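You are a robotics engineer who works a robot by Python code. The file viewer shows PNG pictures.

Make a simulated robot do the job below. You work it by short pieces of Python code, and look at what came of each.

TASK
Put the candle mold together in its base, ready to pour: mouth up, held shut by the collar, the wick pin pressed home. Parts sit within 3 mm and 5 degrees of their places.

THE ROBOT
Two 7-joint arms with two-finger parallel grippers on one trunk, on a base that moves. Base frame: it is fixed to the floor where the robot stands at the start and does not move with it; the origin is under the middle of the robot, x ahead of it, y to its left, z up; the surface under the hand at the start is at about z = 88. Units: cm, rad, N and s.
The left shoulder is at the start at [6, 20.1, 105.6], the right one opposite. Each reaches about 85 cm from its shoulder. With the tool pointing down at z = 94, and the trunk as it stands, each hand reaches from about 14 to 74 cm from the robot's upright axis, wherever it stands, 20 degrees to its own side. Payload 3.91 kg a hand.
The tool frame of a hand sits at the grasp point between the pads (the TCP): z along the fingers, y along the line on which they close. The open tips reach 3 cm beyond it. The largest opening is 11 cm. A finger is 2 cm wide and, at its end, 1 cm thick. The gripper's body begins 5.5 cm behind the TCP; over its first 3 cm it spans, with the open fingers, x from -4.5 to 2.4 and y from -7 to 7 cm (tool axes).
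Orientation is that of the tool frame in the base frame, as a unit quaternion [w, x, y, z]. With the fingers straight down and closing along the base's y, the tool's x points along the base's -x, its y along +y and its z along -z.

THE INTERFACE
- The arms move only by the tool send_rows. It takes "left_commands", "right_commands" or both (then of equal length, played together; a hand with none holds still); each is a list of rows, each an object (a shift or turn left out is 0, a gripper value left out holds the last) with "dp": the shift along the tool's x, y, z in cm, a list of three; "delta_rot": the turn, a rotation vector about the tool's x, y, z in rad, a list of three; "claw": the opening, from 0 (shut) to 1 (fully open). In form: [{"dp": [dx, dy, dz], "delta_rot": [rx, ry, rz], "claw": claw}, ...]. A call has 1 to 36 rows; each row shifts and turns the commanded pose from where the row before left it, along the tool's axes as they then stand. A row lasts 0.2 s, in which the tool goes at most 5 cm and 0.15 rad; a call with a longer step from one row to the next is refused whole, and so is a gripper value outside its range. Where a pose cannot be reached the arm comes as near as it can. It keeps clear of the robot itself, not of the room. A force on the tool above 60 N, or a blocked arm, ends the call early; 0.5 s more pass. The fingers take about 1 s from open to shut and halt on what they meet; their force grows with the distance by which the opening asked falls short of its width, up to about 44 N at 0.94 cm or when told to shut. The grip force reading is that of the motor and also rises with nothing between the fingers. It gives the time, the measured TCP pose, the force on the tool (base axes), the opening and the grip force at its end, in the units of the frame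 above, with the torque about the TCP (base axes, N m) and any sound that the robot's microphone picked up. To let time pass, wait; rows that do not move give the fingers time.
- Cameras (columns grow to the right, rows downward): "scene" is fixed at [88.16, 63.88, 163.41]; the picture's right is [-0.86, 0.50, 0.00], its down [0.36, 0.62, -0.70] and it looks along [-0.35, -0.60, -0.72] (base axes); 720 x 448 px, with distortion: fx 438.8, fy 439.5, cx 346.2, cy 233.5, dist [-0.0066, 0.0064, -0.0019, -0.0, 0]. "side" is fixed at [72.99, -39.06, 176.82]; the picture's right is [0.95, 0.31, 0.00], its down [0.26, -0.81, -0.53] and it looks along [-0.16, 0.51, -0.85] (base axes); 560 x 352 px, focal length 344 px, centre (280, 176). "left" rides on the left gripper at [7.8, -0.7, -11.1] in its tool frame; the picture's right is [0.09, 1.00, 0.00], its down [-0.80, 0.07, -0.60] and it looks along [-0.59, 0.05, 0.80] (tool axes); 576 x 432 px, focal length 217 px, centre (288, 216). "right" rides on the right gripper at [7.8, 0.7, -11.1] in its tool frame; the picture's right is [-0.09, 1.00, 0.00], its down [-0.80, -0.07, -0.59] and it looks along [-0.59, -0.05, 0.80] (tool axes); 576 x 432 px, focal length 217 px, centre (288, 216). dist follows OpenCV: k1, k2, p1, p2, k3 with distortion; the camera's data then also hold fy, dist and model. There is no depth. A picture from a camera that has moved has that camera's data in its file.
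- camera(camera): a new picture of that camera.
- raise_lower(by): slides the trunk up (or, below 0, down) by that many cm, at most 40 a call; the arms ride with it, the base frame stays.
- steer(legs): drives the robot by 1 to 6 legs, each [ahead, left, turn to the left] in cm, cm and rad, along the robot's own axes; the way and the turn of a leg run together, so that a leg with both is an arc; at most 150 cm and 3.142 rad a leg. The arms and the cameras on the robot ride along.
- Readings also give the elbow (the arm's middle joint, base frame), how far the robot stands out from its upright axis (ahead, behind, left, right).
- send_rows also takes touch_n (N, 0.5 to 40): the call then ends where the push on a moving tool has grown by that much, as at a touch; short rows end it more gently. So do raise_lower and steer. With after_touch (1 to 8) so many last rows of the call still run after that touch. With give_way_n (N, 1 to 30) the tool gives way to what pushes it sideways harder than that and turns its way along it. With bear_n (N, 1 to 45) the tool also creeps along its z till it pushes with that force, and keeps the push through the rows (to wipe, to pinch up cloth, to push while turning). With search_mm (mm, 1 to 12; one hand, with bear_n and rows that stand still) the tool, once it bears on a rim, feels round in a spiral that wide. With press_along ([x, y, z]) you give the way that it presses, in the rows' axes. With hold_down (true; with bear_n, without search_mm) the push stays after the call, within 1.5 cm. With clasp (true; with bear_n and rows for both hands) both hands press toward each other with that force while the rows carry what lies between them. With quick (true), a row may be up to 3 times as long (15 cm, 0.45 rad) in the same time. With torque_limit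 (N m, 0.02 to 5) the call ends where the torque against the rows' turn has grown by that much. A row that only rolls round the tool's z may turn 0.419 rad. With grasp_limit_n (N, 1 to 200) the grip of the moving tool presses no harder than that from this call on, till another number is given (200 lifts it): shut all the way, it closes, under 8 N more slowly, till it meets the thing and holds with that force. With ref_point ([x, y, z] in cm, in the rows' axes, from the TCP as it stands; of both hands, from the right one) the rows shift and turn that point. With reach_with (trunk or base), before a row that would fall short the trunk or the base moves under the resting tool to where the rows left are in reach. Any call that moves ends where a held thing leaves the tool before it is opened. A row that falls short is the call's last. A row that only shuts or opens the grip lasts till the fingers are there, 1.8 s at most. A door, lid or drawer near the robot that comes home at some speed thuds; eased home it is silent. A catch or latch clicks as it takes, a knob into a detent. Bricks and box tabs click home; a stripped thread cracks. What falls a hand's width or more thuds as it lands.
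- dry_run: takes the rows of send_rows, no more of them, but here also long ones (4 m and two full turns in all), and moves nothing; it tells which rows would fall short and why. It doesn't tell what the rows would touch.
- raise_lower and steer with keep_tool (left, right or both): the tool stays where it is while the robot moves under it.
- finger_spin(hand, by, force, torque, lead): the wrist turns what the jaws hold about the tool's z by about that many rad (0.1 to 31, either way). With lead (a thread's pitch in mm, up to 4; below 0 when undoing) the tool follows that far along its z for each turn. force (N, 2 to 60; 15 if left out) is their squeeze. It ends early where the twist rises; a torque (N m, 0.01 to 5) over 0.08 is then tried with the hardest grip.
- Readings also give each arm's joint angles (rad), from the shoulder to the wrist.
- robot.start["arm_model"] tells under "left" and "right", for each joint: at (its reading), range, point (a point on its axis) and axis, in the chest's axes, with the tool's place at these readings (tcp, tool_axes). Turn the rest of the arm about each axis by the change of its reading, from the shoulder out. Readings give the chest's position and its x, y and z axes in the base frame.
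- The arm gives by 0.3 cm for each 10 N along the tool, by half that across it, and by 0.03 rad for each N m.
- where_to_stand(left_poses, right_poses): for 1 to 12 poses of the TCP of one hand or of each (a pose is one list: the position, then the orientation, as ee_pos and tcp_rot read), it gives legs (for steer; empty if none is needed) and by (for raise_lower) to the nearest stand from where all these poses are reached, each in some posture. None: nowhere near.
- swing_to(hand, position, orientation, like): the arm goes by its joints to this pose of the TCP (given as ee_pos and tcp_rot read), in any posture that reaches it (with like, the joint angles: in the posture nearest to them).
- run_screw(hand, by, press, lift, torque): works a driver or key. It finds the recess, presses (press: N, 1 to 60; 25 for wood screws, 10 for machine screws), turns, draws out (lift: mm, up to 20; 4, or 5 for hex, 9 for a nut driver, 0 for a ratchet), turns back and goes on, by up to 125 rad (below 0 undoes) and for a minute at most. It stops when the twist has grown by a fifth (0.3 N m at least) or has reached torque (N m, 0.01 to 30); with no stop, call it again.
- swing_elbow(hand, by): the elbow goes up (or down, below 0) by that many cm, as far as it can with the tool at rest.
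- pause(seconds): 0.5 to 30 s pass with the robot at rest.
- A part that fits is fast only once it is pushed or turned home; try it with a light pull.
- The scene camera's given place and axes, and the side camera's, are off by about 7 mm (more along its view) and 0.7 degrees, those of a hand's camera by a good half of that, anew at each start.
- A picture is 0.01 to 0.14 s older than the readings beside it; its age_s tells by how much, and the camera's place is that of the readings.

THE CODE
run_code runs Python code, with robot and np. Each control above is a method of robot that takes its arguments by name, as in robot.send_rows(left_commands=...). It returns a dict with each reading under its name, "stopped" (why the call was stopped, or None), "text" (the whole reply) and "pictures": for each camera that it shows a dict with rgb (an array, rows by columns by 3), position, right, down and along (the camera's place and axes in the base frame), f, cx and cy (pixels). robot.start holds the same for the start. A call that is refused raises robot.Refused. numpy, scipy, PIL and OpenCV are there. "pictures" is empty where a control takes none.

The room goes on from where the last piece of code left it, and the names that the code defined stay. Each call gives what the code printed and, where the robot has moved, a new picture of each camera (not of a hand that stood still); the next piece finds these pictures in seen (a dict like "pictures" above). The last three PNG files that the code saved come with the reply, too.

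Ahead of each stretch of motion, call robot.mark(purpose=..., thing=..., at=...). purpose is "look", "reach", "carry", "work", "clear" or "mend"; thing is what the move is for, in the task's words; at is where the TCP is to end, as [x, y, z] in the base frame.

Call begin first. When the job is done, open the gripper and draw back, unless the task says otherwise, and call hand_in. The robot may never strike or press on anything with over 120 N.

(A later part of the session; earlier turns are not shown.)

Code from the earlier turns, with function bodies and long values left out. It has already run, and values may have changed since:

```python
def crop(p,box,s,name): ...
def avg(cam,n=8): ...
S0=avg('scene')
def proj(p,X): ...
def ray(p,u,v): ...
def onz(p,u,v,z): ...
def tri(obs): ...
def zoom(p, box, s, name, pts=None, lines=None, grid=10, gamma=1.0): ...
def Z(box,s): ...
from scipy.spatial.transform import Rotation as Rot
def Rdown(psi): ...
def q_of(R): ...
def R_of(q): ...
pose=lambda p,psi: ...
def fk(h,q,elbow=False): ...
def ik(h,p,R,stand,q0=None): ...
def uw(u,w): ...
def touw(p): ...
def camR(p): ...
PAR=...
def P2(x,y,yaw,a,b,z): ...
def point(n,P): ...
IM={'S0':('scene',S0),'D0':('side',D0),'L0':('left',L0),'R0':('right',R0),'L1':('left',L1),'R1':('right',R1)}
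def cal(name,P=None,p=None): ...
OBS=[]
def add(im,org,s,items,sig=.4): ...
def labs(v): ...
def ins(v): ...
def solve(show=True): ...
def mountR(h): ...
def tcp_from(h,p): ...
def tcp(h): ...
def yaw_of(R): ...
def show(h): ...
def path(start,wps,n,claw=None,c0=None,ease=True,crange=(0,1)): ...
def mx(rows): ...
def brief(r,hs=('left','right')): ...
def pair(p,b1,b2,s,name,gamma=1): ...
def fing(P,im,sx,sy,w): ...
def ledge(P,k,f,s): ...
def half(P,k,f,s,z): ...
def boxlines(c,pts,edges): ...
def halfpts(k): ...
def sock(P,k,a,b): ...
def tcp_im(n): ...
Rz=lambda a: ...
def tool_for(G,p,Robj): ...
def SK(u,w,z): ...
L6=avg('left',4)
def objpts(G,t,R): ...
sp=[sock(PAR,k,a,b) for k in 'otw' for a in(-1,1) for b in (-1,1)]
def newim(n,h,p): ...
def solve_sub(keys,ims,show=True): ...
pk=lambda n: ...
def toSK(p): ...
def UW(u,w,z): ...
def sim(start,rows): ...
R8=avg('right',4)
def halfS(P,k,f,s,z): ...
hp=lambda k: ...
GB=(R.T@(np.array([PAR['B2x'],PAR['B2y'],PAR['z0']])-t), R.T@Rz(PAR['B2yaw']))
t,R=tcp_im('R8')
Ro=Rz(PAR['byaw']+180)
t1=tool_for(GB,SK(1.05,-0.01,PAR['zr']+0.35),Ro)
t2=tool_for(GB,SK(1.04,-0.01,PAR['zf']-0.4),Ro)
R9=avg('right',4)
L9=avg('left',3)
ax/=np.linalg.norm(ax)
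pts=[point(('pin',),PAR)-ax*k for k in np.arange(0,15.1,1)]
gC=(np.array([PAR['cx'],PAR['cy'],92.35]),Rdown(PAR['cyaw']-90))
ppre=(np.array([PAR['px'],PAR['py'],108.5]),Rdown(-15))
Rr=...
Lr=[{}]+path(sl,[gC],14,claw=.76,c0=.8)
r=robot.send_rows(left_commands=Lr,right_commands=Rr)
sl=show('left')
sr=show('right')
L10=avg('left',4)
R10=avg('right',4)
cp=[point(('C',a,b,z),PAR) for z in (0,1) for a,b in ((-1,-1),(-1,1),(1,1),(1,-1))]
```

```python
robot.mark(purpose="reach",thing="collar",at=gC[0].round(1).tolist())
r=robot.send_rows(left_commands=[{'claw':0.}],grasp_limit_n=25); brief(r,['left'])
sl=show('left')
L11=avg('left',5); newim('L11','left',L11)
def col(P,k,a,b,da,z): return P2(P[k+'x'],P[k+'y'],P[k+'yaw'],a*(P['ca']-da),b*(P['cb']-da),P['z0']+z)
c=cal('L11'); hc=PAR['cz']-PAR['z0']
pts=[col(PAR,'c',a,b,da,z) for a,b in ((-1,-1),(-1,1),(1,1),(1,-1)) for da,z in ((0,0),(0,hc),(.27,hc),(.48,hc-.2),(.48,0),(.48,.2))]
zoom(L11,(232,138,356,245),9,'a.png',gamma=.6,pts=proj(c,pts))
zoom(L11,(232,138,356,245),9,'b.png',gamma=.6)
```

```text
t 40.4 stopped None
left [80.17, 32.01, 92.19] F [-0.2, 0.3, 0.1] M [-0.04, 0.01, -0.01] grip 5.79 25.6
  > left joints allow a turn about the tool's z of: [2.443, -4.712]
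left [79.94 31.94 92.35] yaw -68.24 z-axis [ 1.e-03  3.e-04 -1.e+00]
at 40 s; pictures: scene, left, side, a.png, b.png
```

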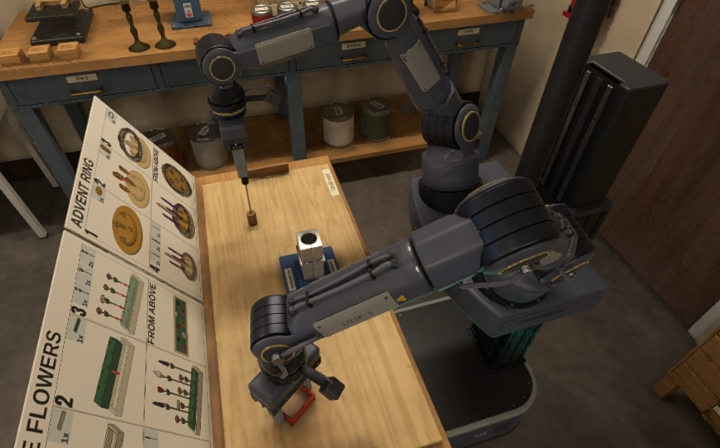

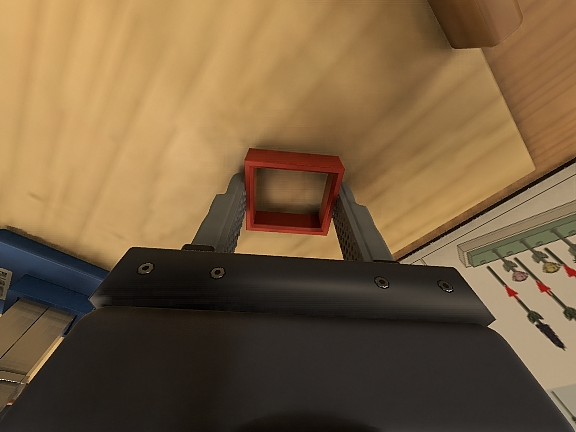

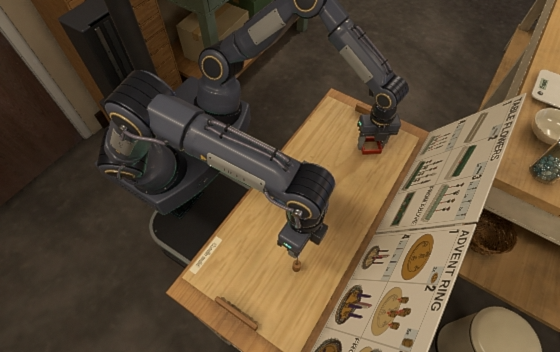

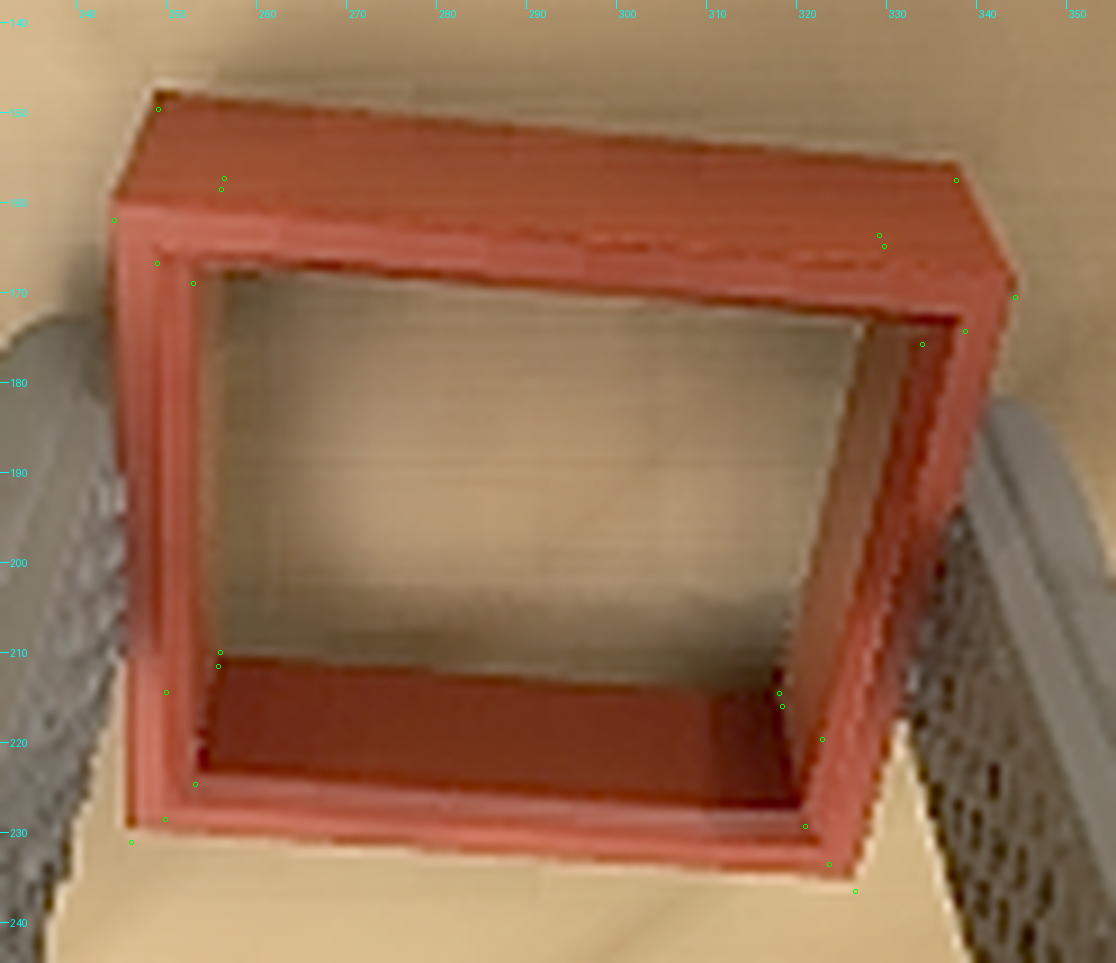

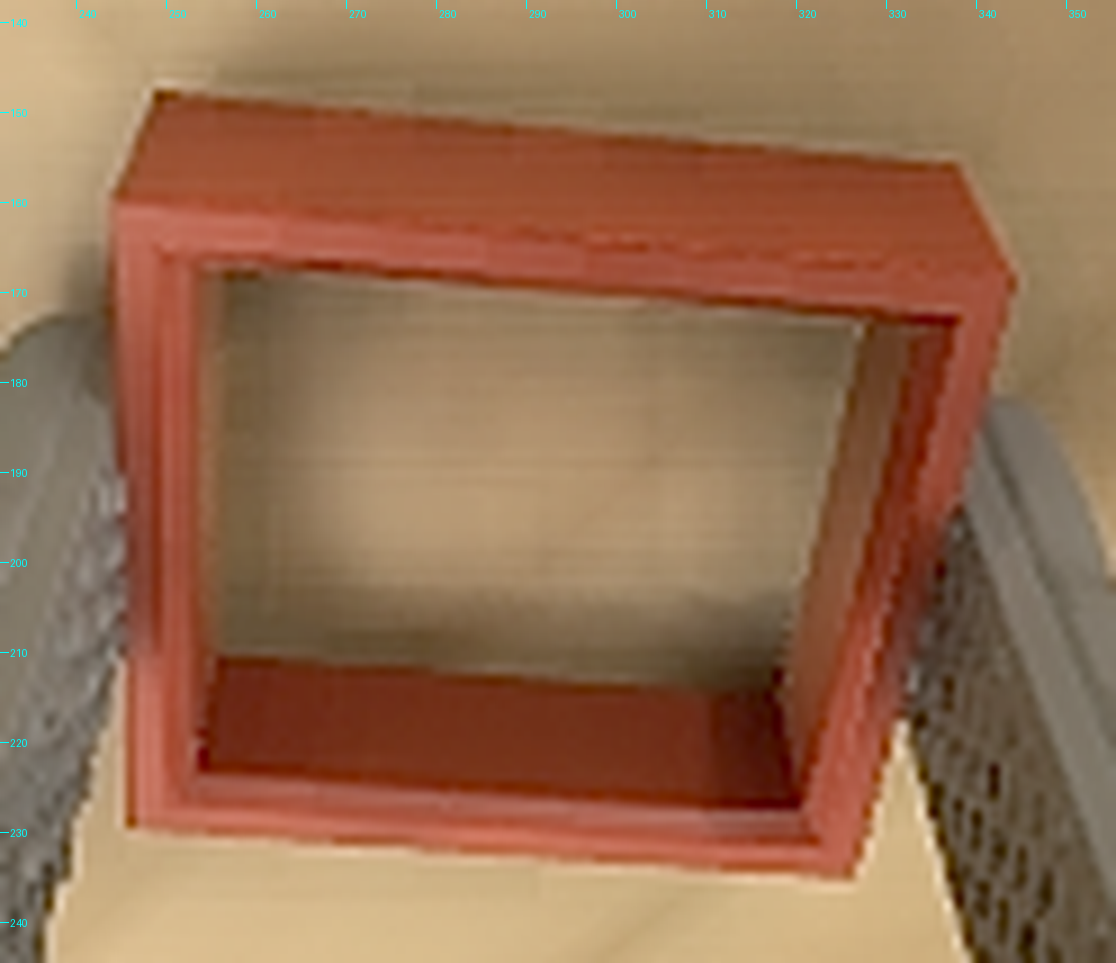

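```python
PAR.update(C2x=PAR['cx'],C2y=PAR['cy'],C2yaw=PAR['cyaw'])
add('L11',(232,138),9,[((col,'C2',-1,1,0,hc),(110,200)),((col,'C2',1,1,0,hc),(1019,279)),((col,'C2',1,-1,0,hc),(853,880)),((col,'C2',-1,-1,0,hc),(126,828)),((col,'C2',-1,1,0,0),(154,89)),((col,'C2',1,1,0,0),(958,163))],.35)
solve_sub(['C2x','C2y','C2yaw']+pk('L11'),['L11'])
t,R=tcp_im('L11'); GC=(R.T@(np.array([PAR['C2x'],PAR['C2y'],PAR['z0']])-t), R.T@Rz(PAR['C2yaw'])); print(GC)
newim('R10','right',R10)
add('R10',(245,100),9,[(('pin',),(410,670)),(('holder',),(387,331))],.35)
solve_sub(['px','py','pz','hx','hy','hz']+pk('R10'),[n for n in IM if any(o[0]==n and o[1][0] in('pin','holder') for o in OBS)],show=False); print([round(float(PAR[k]),2) for k in ['px','py','pz','hx','hy','hz']+pk('R10')])
ZT=PAR['zf']+PAR['H']
tgC=tool_for(GC,SK(-0.03,0,ZT+0.7),Rz(PAR['byaw']+90)); print(tgC[0],yaw_of(tgC[1]))
sl=(t,R)
Lr=path(sl,[(t+[-0.3,-0.4,3.5],Rdown(-66)),(t*.55+tgC[0]*.45+[0,0,5.3],Rdown(-40)),(t*.15+tgC[0]*.85+[0,0,2.9],Rdown(-20)),tgC],17)
ptop=point(('pin',),PAR); ax=ptop-point(('holder',),PAR); ax/=np.linalg.norm(ax); ax=ax+0; print('axis',ax)
def lean(ax,psi):
    v=np.cross([0,0,1.],ax); return Rot.from_rotvec(v/np.linalg.norm(v)*np.arcsin(np.linalg.norm(v))).as_matrix()@Rdown(psi)
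gP=(ptop+ax*1.25,lean(ax,-15))
Rr=path(tcp_im('R10'),[gP],17,claw=.34,c0=.42)
print(mx(Lr))
for (pl,Rl) in sim(sl,Lr): print(np.round(toSK(pl+Rl@GC[0]),1),round(yaw_of(Rl)))
print(robot.dry_run(left_commands=Lr,right_commands=Rr)['text'])
```

```text
{'C2x': 79.944, 'C2y': 31.977, 'C2yaw': 21.479, 'L11_0': -0.0, 'L11_1': -0.0, 'L11_2': -0.014, 'L11_3': -0.003, 'L11_4': -0.011, 'L11_5': 0.0}
res [[-0.0, -0.2], [-0.2, 0.1], [0.2, -0.0], [-0.0, 0.1], [0.1, -0.0], [0.0, 0.1]]
(array([0.03526198, 0.00679388, 3.3281416 ]), array([[-4.97160907e-03,  9.99987623e-01, -1.94753658e-04],
       [ 9.99986931e-01,  4.97183753e-03,  1.19066865e-03],
       [ 1.19162219e-03, -1.88831574e-04, -9.99999272e-01]]))
[68.92, -11.94, 103.65, 69.11, -12.2, 92.42, -0.11, -0.01, -0.04, 0.01, 0.07, -0.02]
[ 64.60047147   9.6680187  105.20280587] -14.605400916556185
axis [-0.01722925  0.02277273  0.99959219]
(np.float64(3.0232991474435917), np.float64(0.08751575707832127))
[ 9.1 25.5 89.9] -68
[ 9.  25.3 91.1] -67
[ 8.9 25.  92.4] -66
[ 8.7 24.4 93.8] -63
[ 8.2 23.2 95.2] -59
[ 7.5 21.3 96.7] -54
[ 6.7 18.8 98. ] -49
[ 5.8 16.2 99.2] -45
[  4.9  13.8 100.2] -39
[  4.1  11.4 101.1] -35
[  3.2   9.1 101.9] -30
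[  2.4   6.9 102.5] -26
[  1.7   4.9 102.8] -22
[  1.1   3.2 102.8] -19
[  0.6   1.8 102.5] -17
[  0.2   0.7 102.1] -16
[ -0.    0.  101.9] -15
every row is in reach
at 40 s; pictures: scene, side
```

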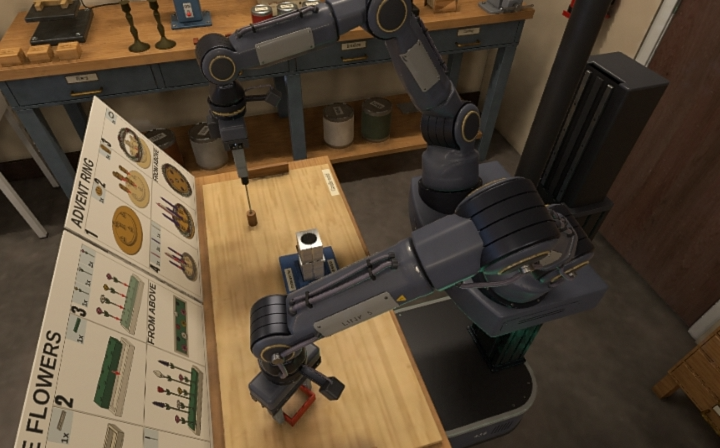

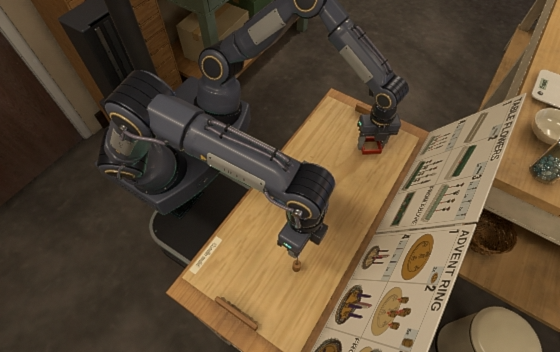

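```python
Lr=path(sl,[(t+[-0.3,-0.4,3.8],Rdown(-66)),(t*.55+tgC[0]*.45+[0,0,6.5],Rdown(-40)),(t*.15+tgC[0]*.85+[0,0,3.5],Rdown(-20)),tgC],17)
robot.mark(purpose="carry",thing="collar",at=tgC[0].round(1).tolist())
r=robot.send_rows(left_commands=Lr,right_commands=Rr); brief(r)
sl=show('left'); sr=show('right')
L12=avg('left',5); R12=avg('right',4)
def colpts(t,R,spec=((0,0),(0,2.02))): return [t+R@(GC[0]+GC[1]@np.array([a*(PAR['ca']-da),b*(PAR['cb']-da),z])) for a,b in ((-1,-1),(-1,1),(1,1),(1,-1)) for da,z in spec]
def mold(P,a,b,dz=0): return P2(P['Mx'],P['My'],P['Myaw'],a*P['T'],b*P['W']/2,P['zf']+P['H']+dz)
PAR.update(Mx=PAR['bx'],My=PAR['by'],Myaw=PAR['byaw'])
mp=[mold(PAR,a,b) for a in (-1,1) for b in (-1,1)]
zoom(L12,(232,85,356,245),7,'a.png',gamma=.7,pts=proj(cal('left',p=L12),colpts(*sl)+mp+sp[:8]))
zoom(R12,(245,115,335,225),9,'b.png',gamma=.6,pts=proj(cal('right',p=R12),[point(('pin',),PAR),point(('holder',),PAR)]))
```

```text
t 45.7 stopped None
left [64.6, 9.45, 105.12] F [0.4, 0.8, -0.4] M [0.01, 0.0, 0.0] grip 5.79 25.2
right [69.05, -11.86, 104.79] F [0.4, -0.4, 0.2] M [0.01, 0.01, -0.01] grip 4.44 0.1
  > left joints allow a turn about the tool's z of: [4.014, -3.316]
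  > right joints allow a turn about the tool's z of: [3.491, -3.491]
left [ 64.61   9.49 105.19] yaw -14.81 z-axis [-0.0021  0.0011 -1.    ]
right [ 69.06 -11.85 104.7 ] yaw -14.94 z-axis [ 0.0171 -0.0255 -0.9995]
at 46 s; pictures: scene, right, left, side, a.png, b.png
```

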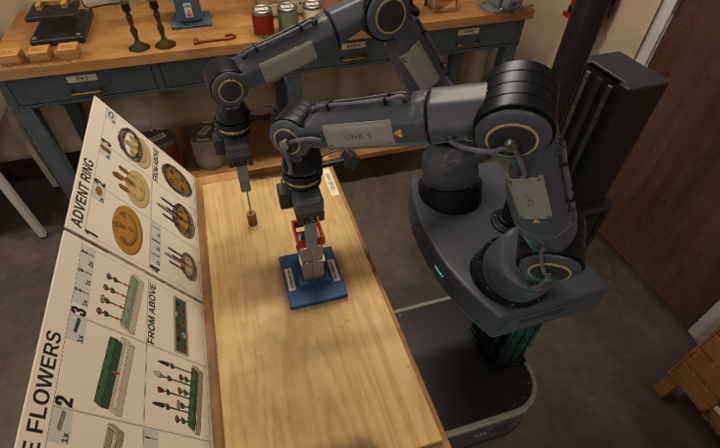

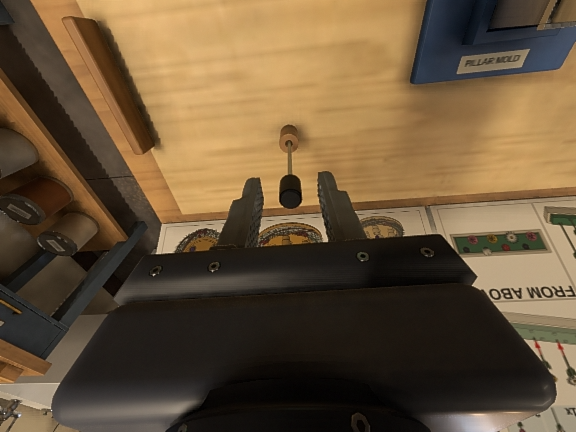

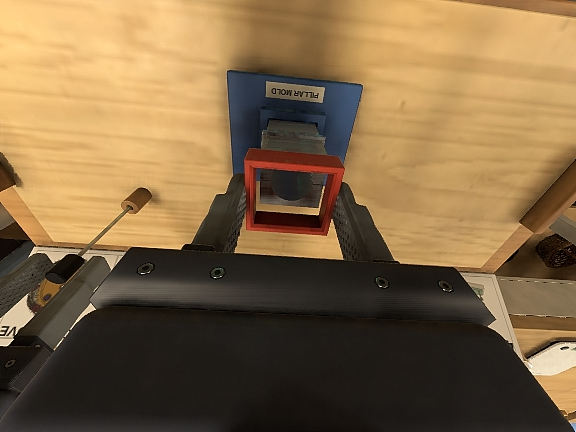

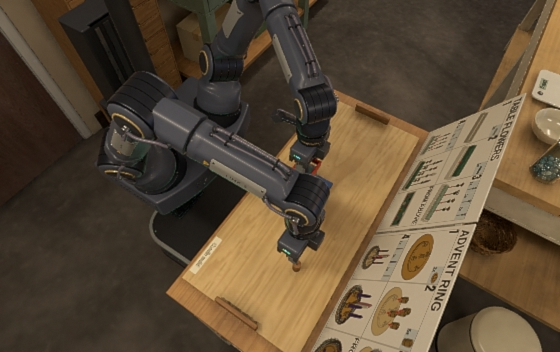

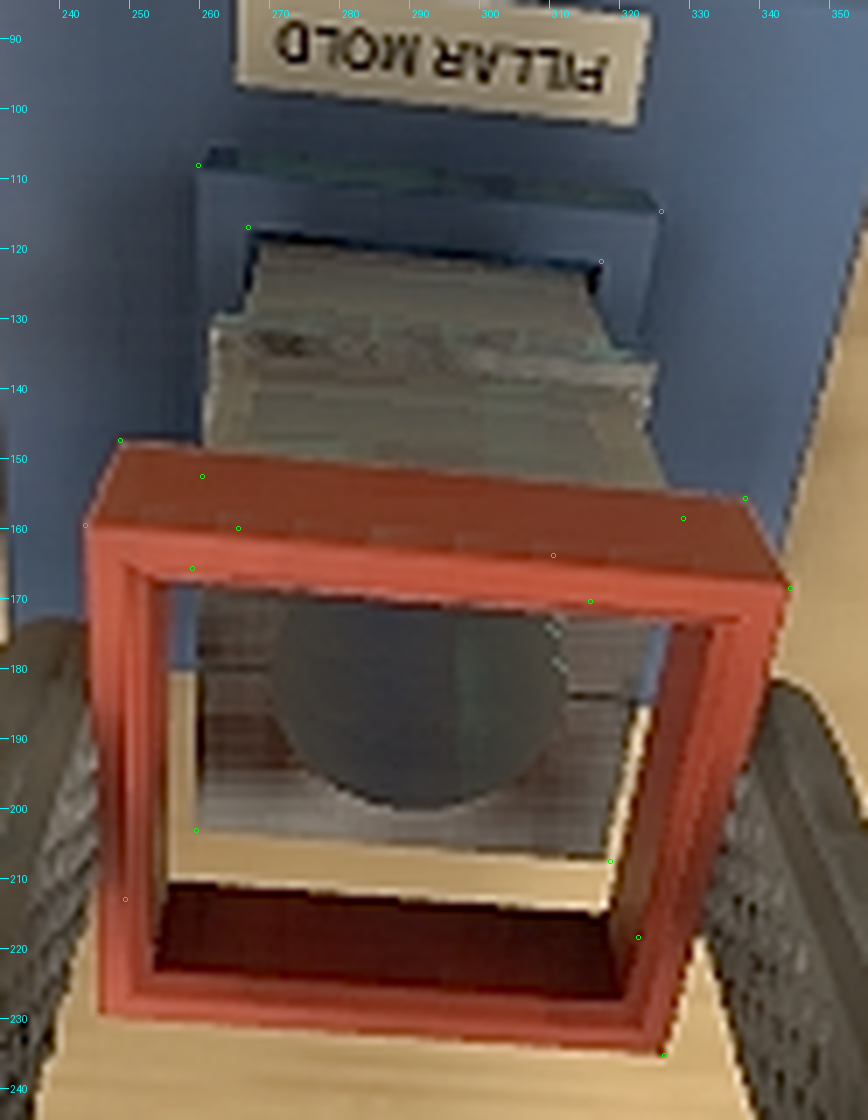

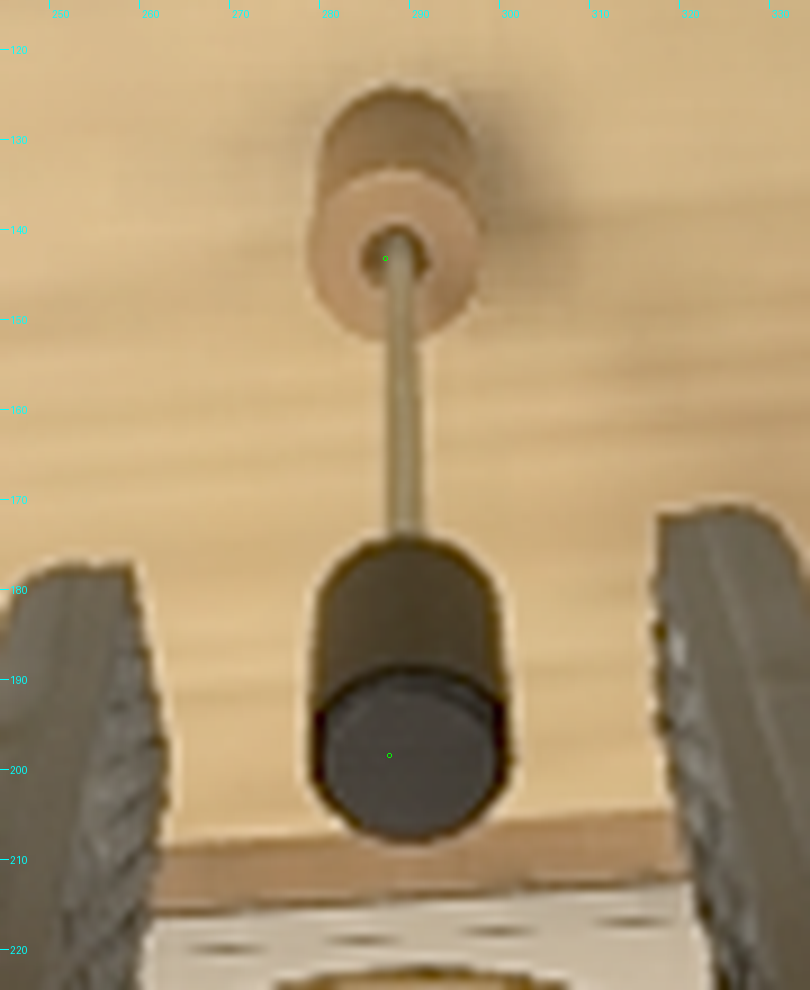

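```python
newim('L12','left',L12)
add('L12',(232,85),7,[(('lab',-1,'i',-1),(235,84)),(('lab',-1,'i',1),(637,127)),(('lab',-1,'o',1),(653,13)),((sock,'o',-1,-1),(197,168)),((sock,'o',-1,1),(660,213)),((sock,'t',-1,-1),(248,231)),((sock,'t',-1,1),(603,263)),((mold,1,-1),(196,830)),((mold,1,1),(606,859))],.35)
solve_sub(['Mx','My']+pk('L12'),['L12'])
t,R=tcp_im('L12'); print('collar',toSK(t+R@GC[0]),'mold',toSK([PAR['Mx'],PAR['My'],ZT]),'rot',Rot.from_matrix(Rz(PAR['byaw']+90).T@R@GC[1]).as_rotvec(degrees=True))
m=toSK([PAR['Mx'],PAR['My'],ZT]); Ro=Rz(PAR['byaw']+90)
t1=tool_for(GC,SK(m[0],m[1],ZT+0.25),Ro); t2=tool_for(GC,SK(m[0],m[1],ZT-0.75),Ro); t3=tool_for(GC,SK(m[0],m[1],ZT-4.5),Ro)
Lr=path((t,R),[t1],2,ease=False)+path(t1,[t2],4,ease=False)+path(t2,[t3],9,ease=False)
robot.mark(purpose="carry",thing="collar",at=(t3[0]+[0,0,.45]).round(1).tolist())
r=robot.send_rows(left_commands=Lr,touch_n=7); brief(r,['left'])
sl=show('left'); print('collar',toSK(sl[0]+sl[1]@GC[0]),'ledge',ZT-PAR['lh'])
L13=avg('left',4)
zoom(L13,(232,105,356,245),8,'a.png',gamma=.7,pts=proj(cal('left',p=L13),colpts(*sl)+mp+sp[:8]))
```

```text
{'Mx': 64.562, 'My': 9.663, 'L12_0': -0.02, 'L12_1': 0.01, 'L12_2': 0.002, 'L12_3': 0.009, 'L12_4': -0.001, 'L12_5': -0.038}
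res [[-0.1, 0.2], [-0.3, -0.1], [0.0, 0.4], [0.2, -0.2], [0.2, -0.1], [0.2, -0.3], [-0.2, -0.0], [-0.3, -0.1], [0.3, 0.2]]
collar [-3.12861622e-03 -1.73073937e-01  1.01865631e+02] mold [-3.10220887e-02 -2.47927693e-02  1.01174668e+02] rot [ 0.14674078  0.02388245 -0.2494085 ]
t 49.9 stopped stopped in row 15 (left hand): the force on the tool changed by as much as was asked; the commanded pose now lies on the row's line, as far along as the tool got
left [64.7, 9.7, 100.37] F [0.0, -0.6, 0.3] M [0.01, 0.03, 0.02] grip 5.79 25.1
  > left joints allow a turn about the tool's z of: [4.014, -3.316]
  > stopped in row 15 (left hand): the force on the tool changed by as much as was asked; the commanded pose now lies on the row's line, as far along as the tool got
left [ 64.58   9.74 100.44] yaw -14.39 z-axis [ 0.0012  0.0029 -1.    ]
collar [-7.02911659e-02  7.22120304e-02  9.71075973e+01] ledge 97.1101296481143
at 50 s; pictures: scene, left, side, a.png
```

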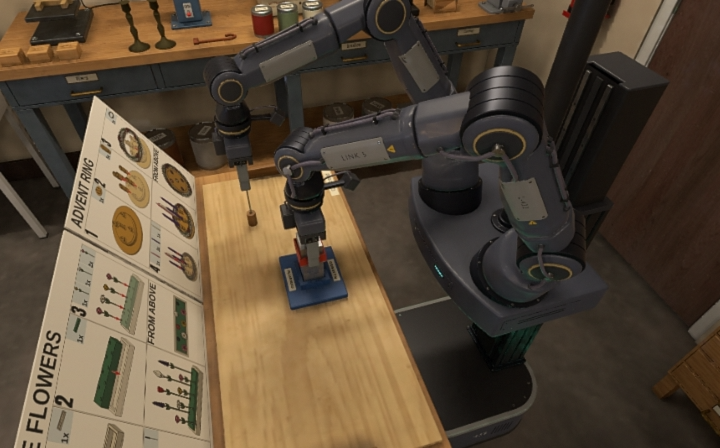

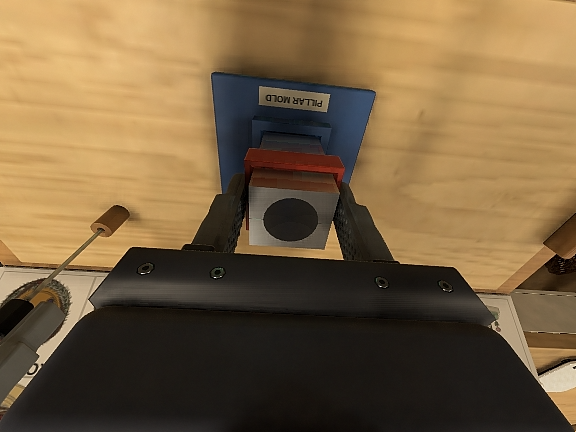

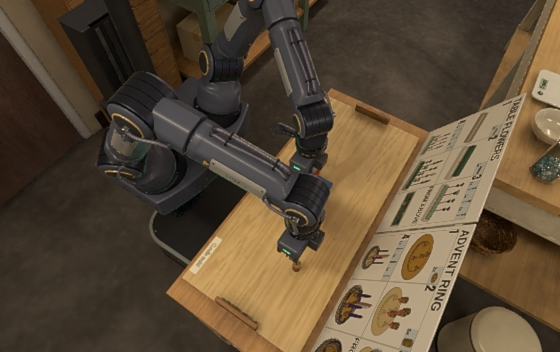

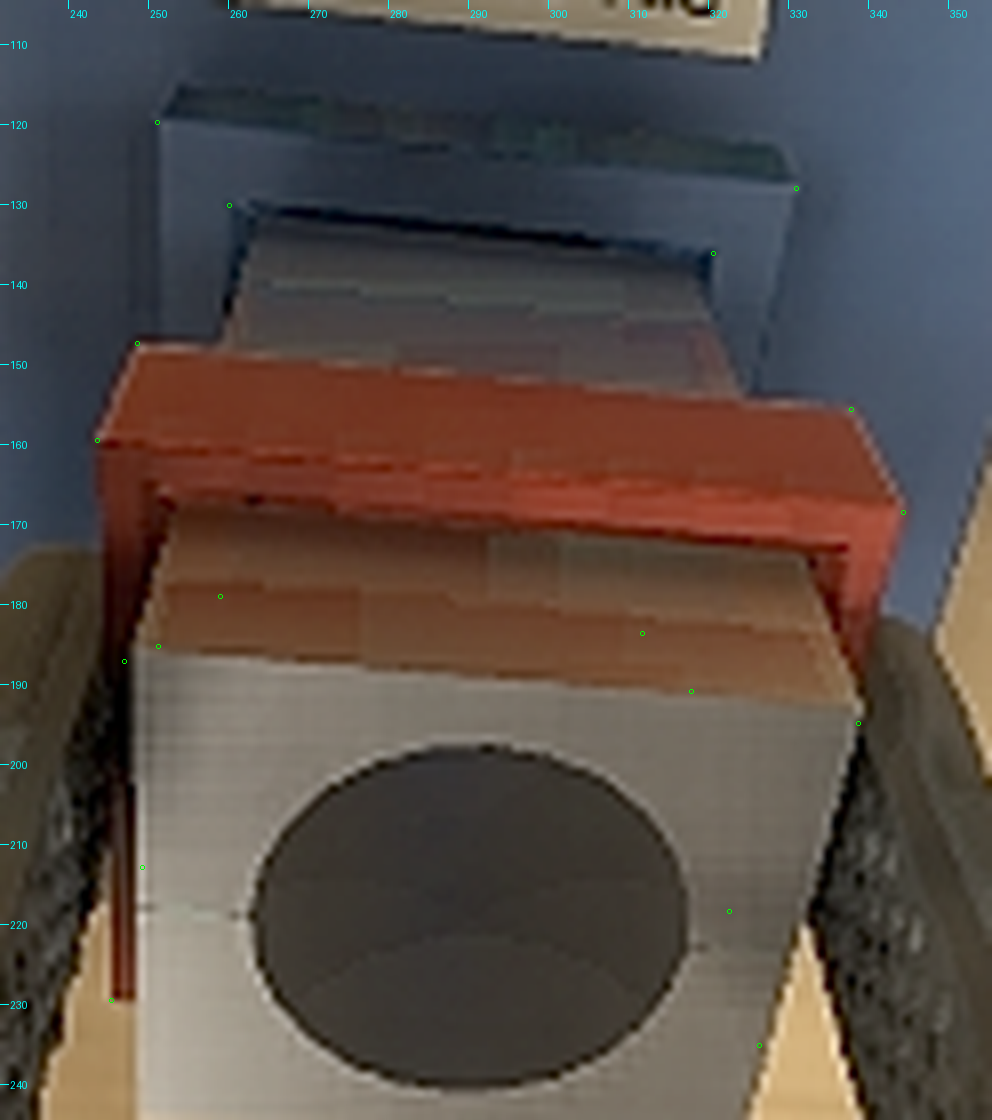

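```python
sl=tcp('left'); sr=tcp('right')
robot.mark(purpose="reach",thing="wick pin (left hand lets go of the collar)",at=(sr[0]+[0,0,.35]).round(1).tolist())
r=robot.send_rows(left_commands=[{},{'claw':.76}],right_commands=[{'dp':[0.05,0.08,-0.35]},{'claw':0.}],grasp_limit_n=200); brief(r)
sl=tcp('left'); sr=show('right')
R14=avg('right',4)
zoom(R14,(245,115,335,225),9,'a.png',gamma=.6)
```

```text
t 51.7 stopped None
left [64.59, 9.73, 100.45] F [0.9, -0.6, 0.0] M [0.02, 0.0, 0.01] grip 8.4 0.1
right [68.94, -11.82, 105.2] F [0.5, -1.2, 0.7] M [-0.14, -0.01, -0.01] grip 1.43 43.7
  > left joints allow a turn about the tool's z of: [4.014, -3.316]
  > right joints allow a turn about the tool's z of: [3.491, -3.491]
right [ 68.93 -11.79 105.06] yaw -14.96 z-axis [ 0.0194 -0.0289 -0.9994]
at 52 s; pictures: scene, right, left, side, a.png
```

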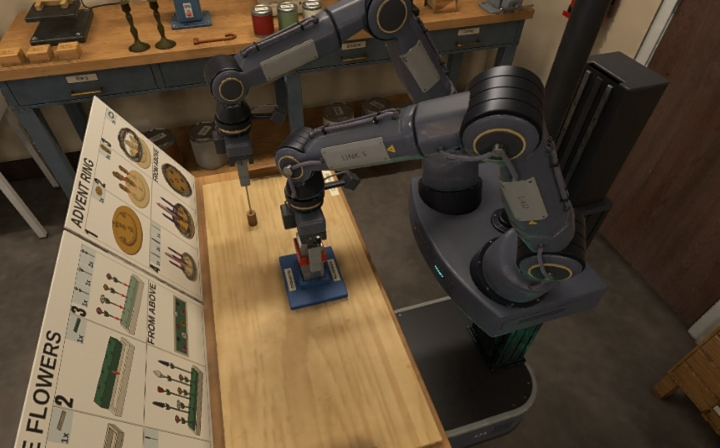

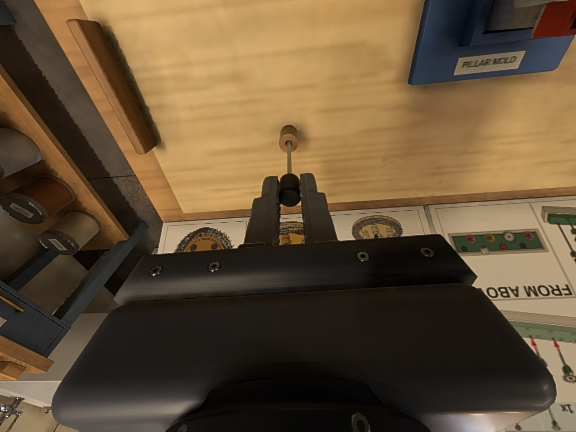

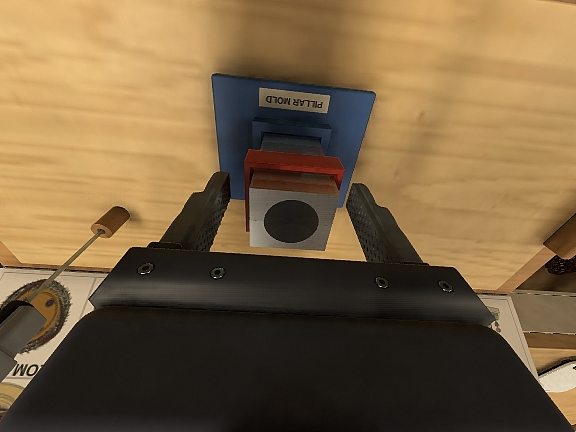

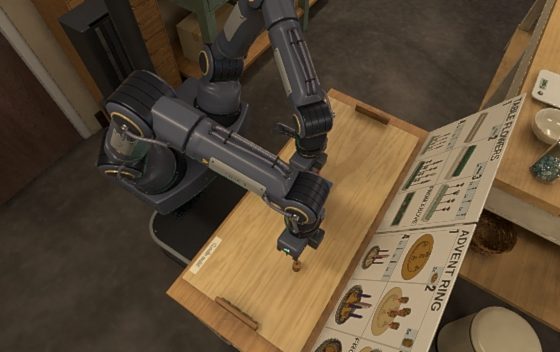

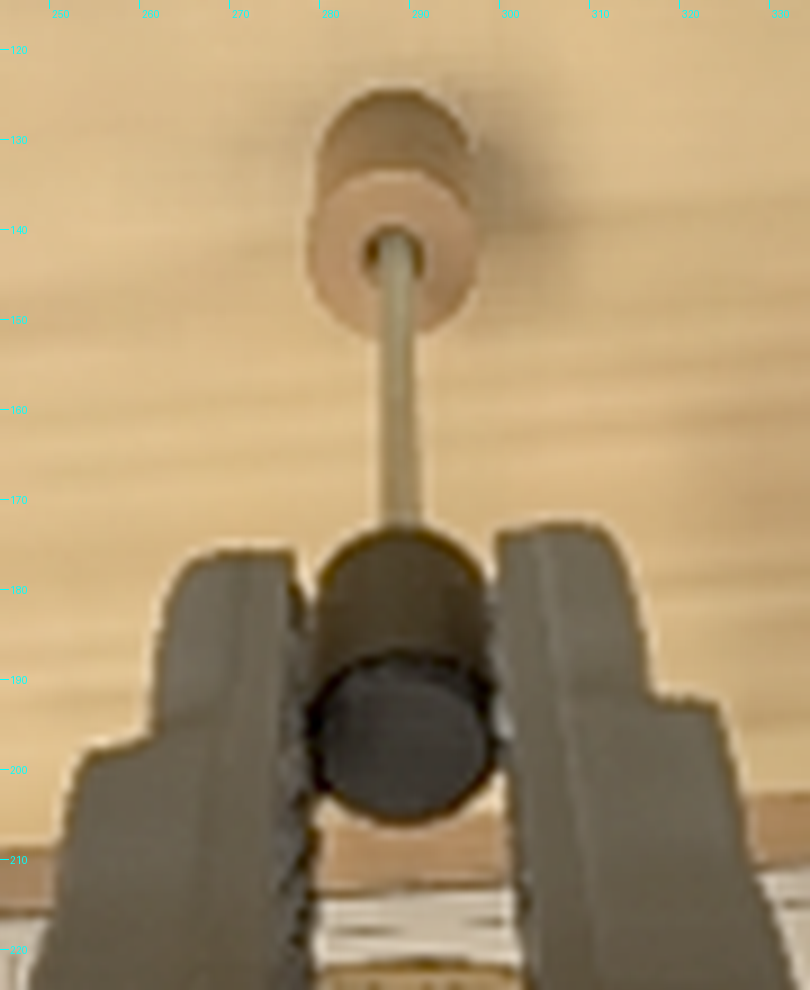

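```python
lpark=(SK(4,22,111),Rdown(-15))
Lr=path(sl,[(sl[0]+[0,0,5.8],sl[1]),(SK(1.5,9,109.5),Rdown(-15)),lpark],14)
up=(sr[0]-sr[1][:,2]*5.5+[0,-0.1,0],sr[1])
Rr=path(sr,[up],14)
print(mx(Lr))
robot.mark(purpose="work",thing="wick pin (out of its holder; left hand draws back)",at=up[0].round(1).tolist())
r=robot.send_rows(left_commands=Lr,right_commands=Rr); brief(r)
sl=show('left'); sr=show('right')
R15=avg('right',5); L15=avg('left',5); S15=avg('scene',5); D15=avg('side',3)
zoom(R15,(255,105,325,215),9,'a.png',gamma=.7)
zoom(L15,(0,60,180,250),5,'b.png',gamma=.7)
zoom(S15,(215,140,345,310),6,'c.png',gamma=.7)
```

```text
(np.float64(3.5917976925490955), np.float64(0.0027097668142649807))
t 55.3 stopped None
left [74.19, 30.16, 111.0] F [0.4, 0.0, -0.1] M [0.02, -0.02, -0.02] grip 8.4 0.0
right [68.91, -11.69, 110.62] F [-1.1, -0.7, 0.2] M [0.03, 0.0, -0.01] grip 1.43 43.6
  > left joints allow a turn about the tool's z of: [3.316, -3.84]
  > right joints allow a turn about the tool's z of: [3.316, -3.316]
left [ 74.07  30.09 110.97] yaw -14.97 z-axis [ 7.e-04 -2.e-04 -1.e+00]
right [ 68.81 -11.71 110.6 ] yaw -14.94 z-axis [ 0.0168 -0.026  -0.9995]
at 55 s; pictures: scene, right, left, side, a.png, b.png, c.png
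```

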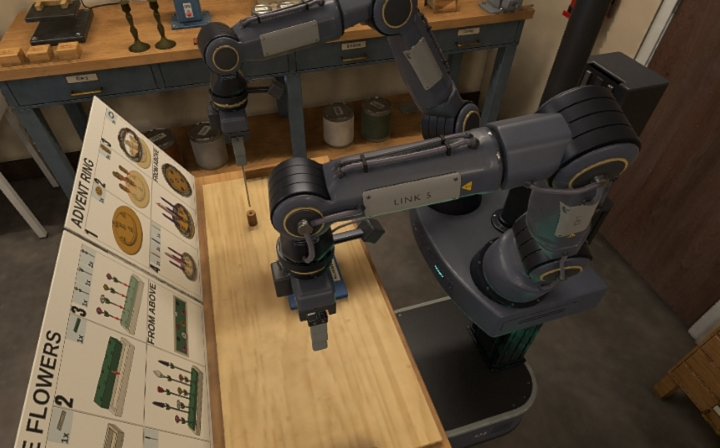

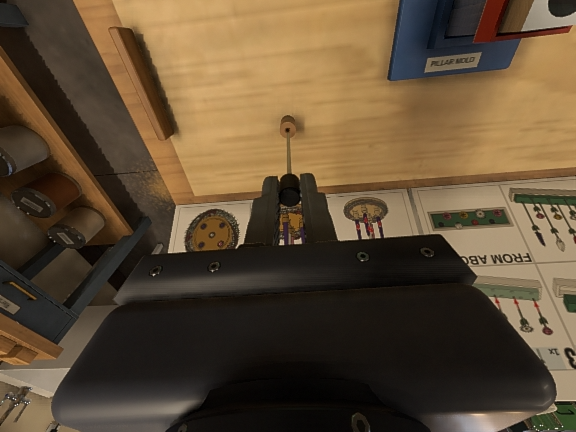

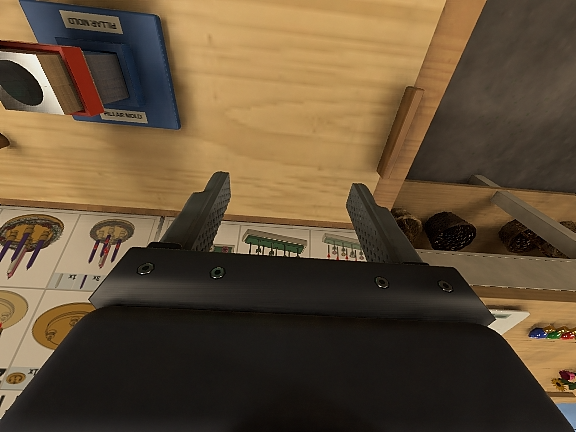

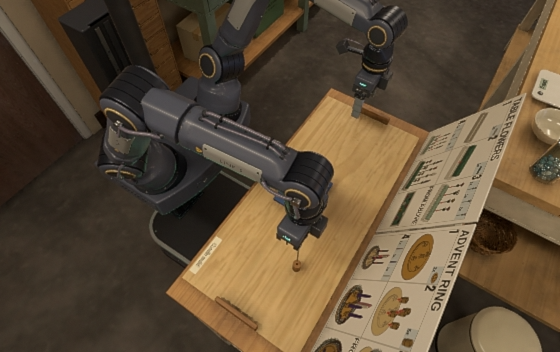

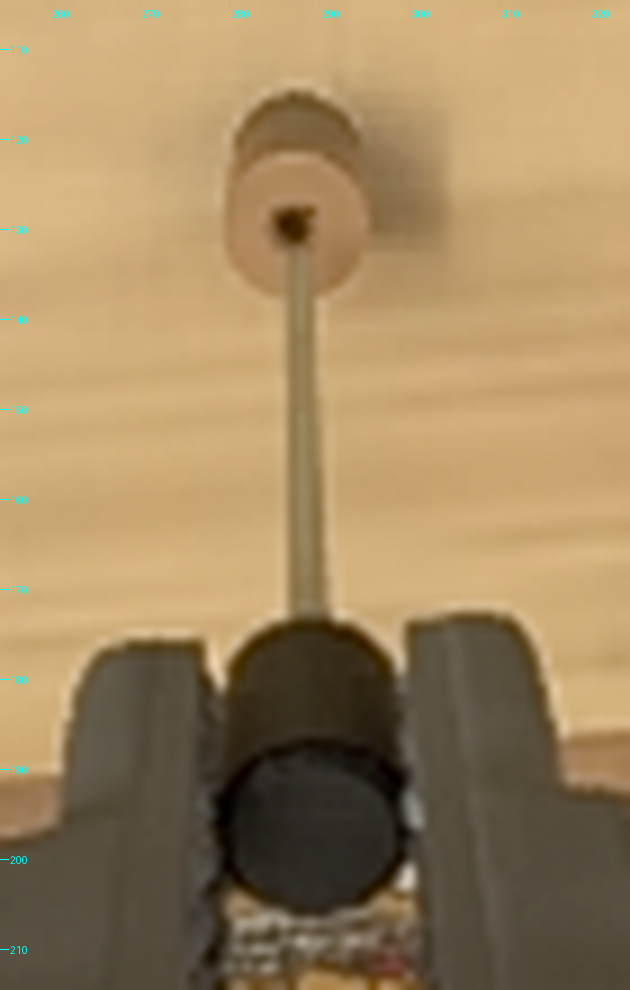

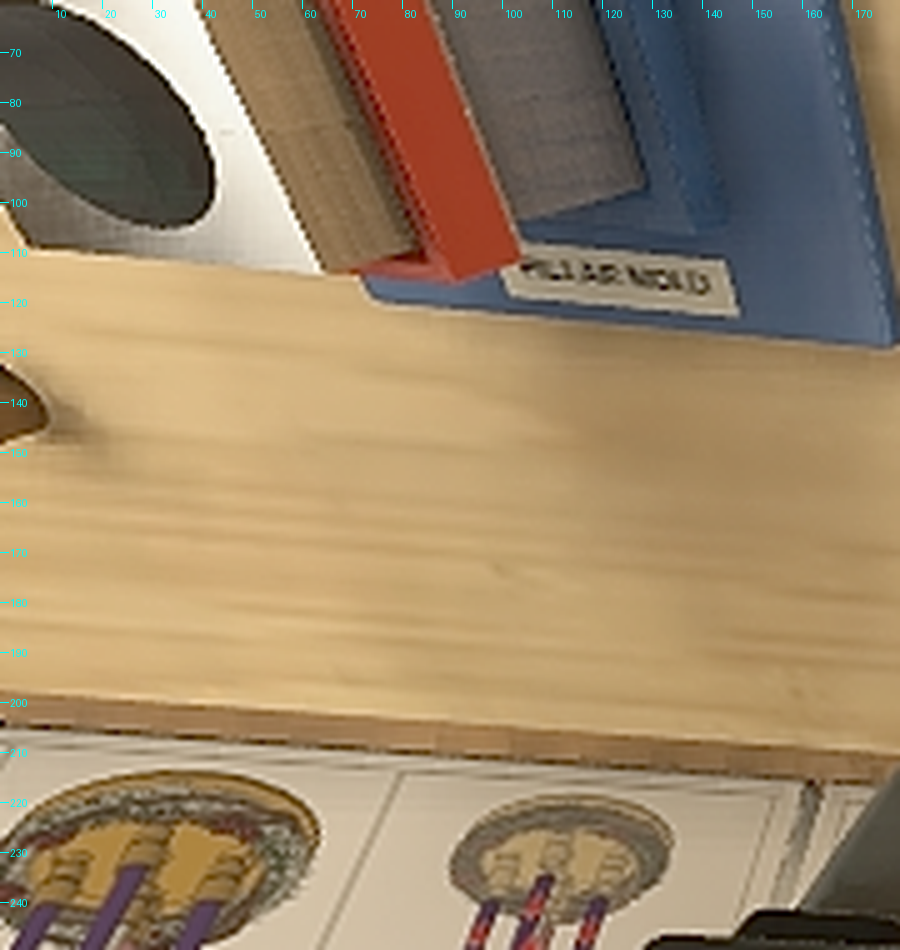

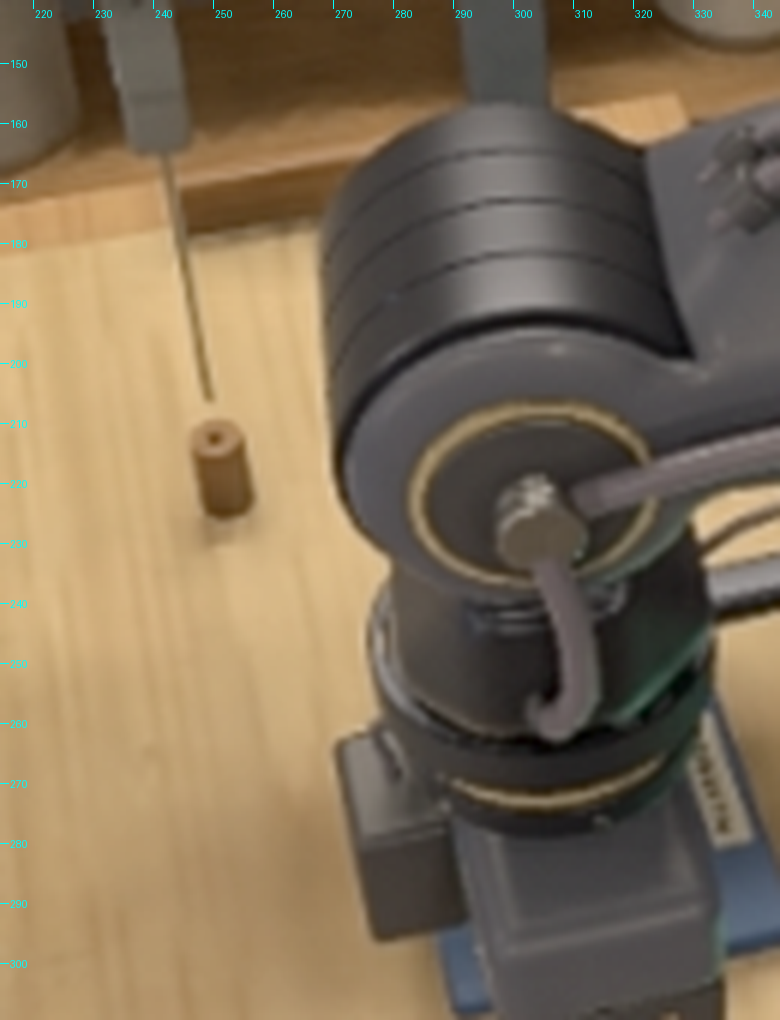

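```python
newim('R15','right',R15); IM['S15']=('scene',S15); IM['D15']=('side',D15)
add('R15',(255,105),9,[(('holder',),(296,224))],.3)
solve_sub(pk('R15'),['R15'])
t,R=tcp_im('R15')
a=Z((255,105),9); b=Z((215,140),6)
tip,e=tri([(cal('R15'),*a(299,250)),(cal('S15'),*b(209.5,401))]); print(tip,e,R.T@(tip-t))
# knob top: on ray, at known height in the tool
d=ray(cal('R15'),*a(313,828)); o=cal('R15')['position']; ol=R.T@(o-t); dl=R.T@d
for zt in (1.3,1.4,1.5): print('knob top',ol+dl*(zt-ol[2])/dl[2])
# rod line in scene
d=ray(cal('S15'),*b(166,160)); ol2=R.T@(cal('S15')['position']-t); dl2=R.T@d; print('rod at y=0',ol2+dl2*(0-ol2[1])/dl2[1])
zoom(D15,(280,235,315,280),20,'a.png',gamma=.7,pts=proj(cal('D15'),[tip,point(('holder',),PAR)]))
zoom(S15,(228,150,268,230),13,'b.png',gamma=.7,pts=proj(cal('S15'),[t+R@[0,0,z] for z in range(1,18)]+[point(('holder',),PAR)]))
zoom(R15,(268,115,308,185),15,'c.png',gamma=1,pts=proj(cal('R15'),[t+R@[0,0,z] for z in range(3,18)]))
```

```text
{'R15_0': 0.014, 'R15_1': 0.014, 'R15_2': 0.002, 'R15_3': 0.02, 'R15_4': -0.022, 'R15_5': 0.008}
res [[0.0, 0.0]]
[ 68.9991462  -12.10264355  94.31686046] [array([-0.1,  0.6]), array([0.3, 0.1])] [ 0.10212269 -0.02557211 16.29157428]
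knob top [ 1.28974697e-01 -4.01920832e-04  1.30000000e+00]
knob top [ 0.0677531 -0.0045738  1.4      ]
knob top [ 0.00653151 -0.00874569  1.5       ]
rod at y=0 [0.0213238  0.         4.64610707]
at 55 s; pictures: a.png, b.png, c.png
```

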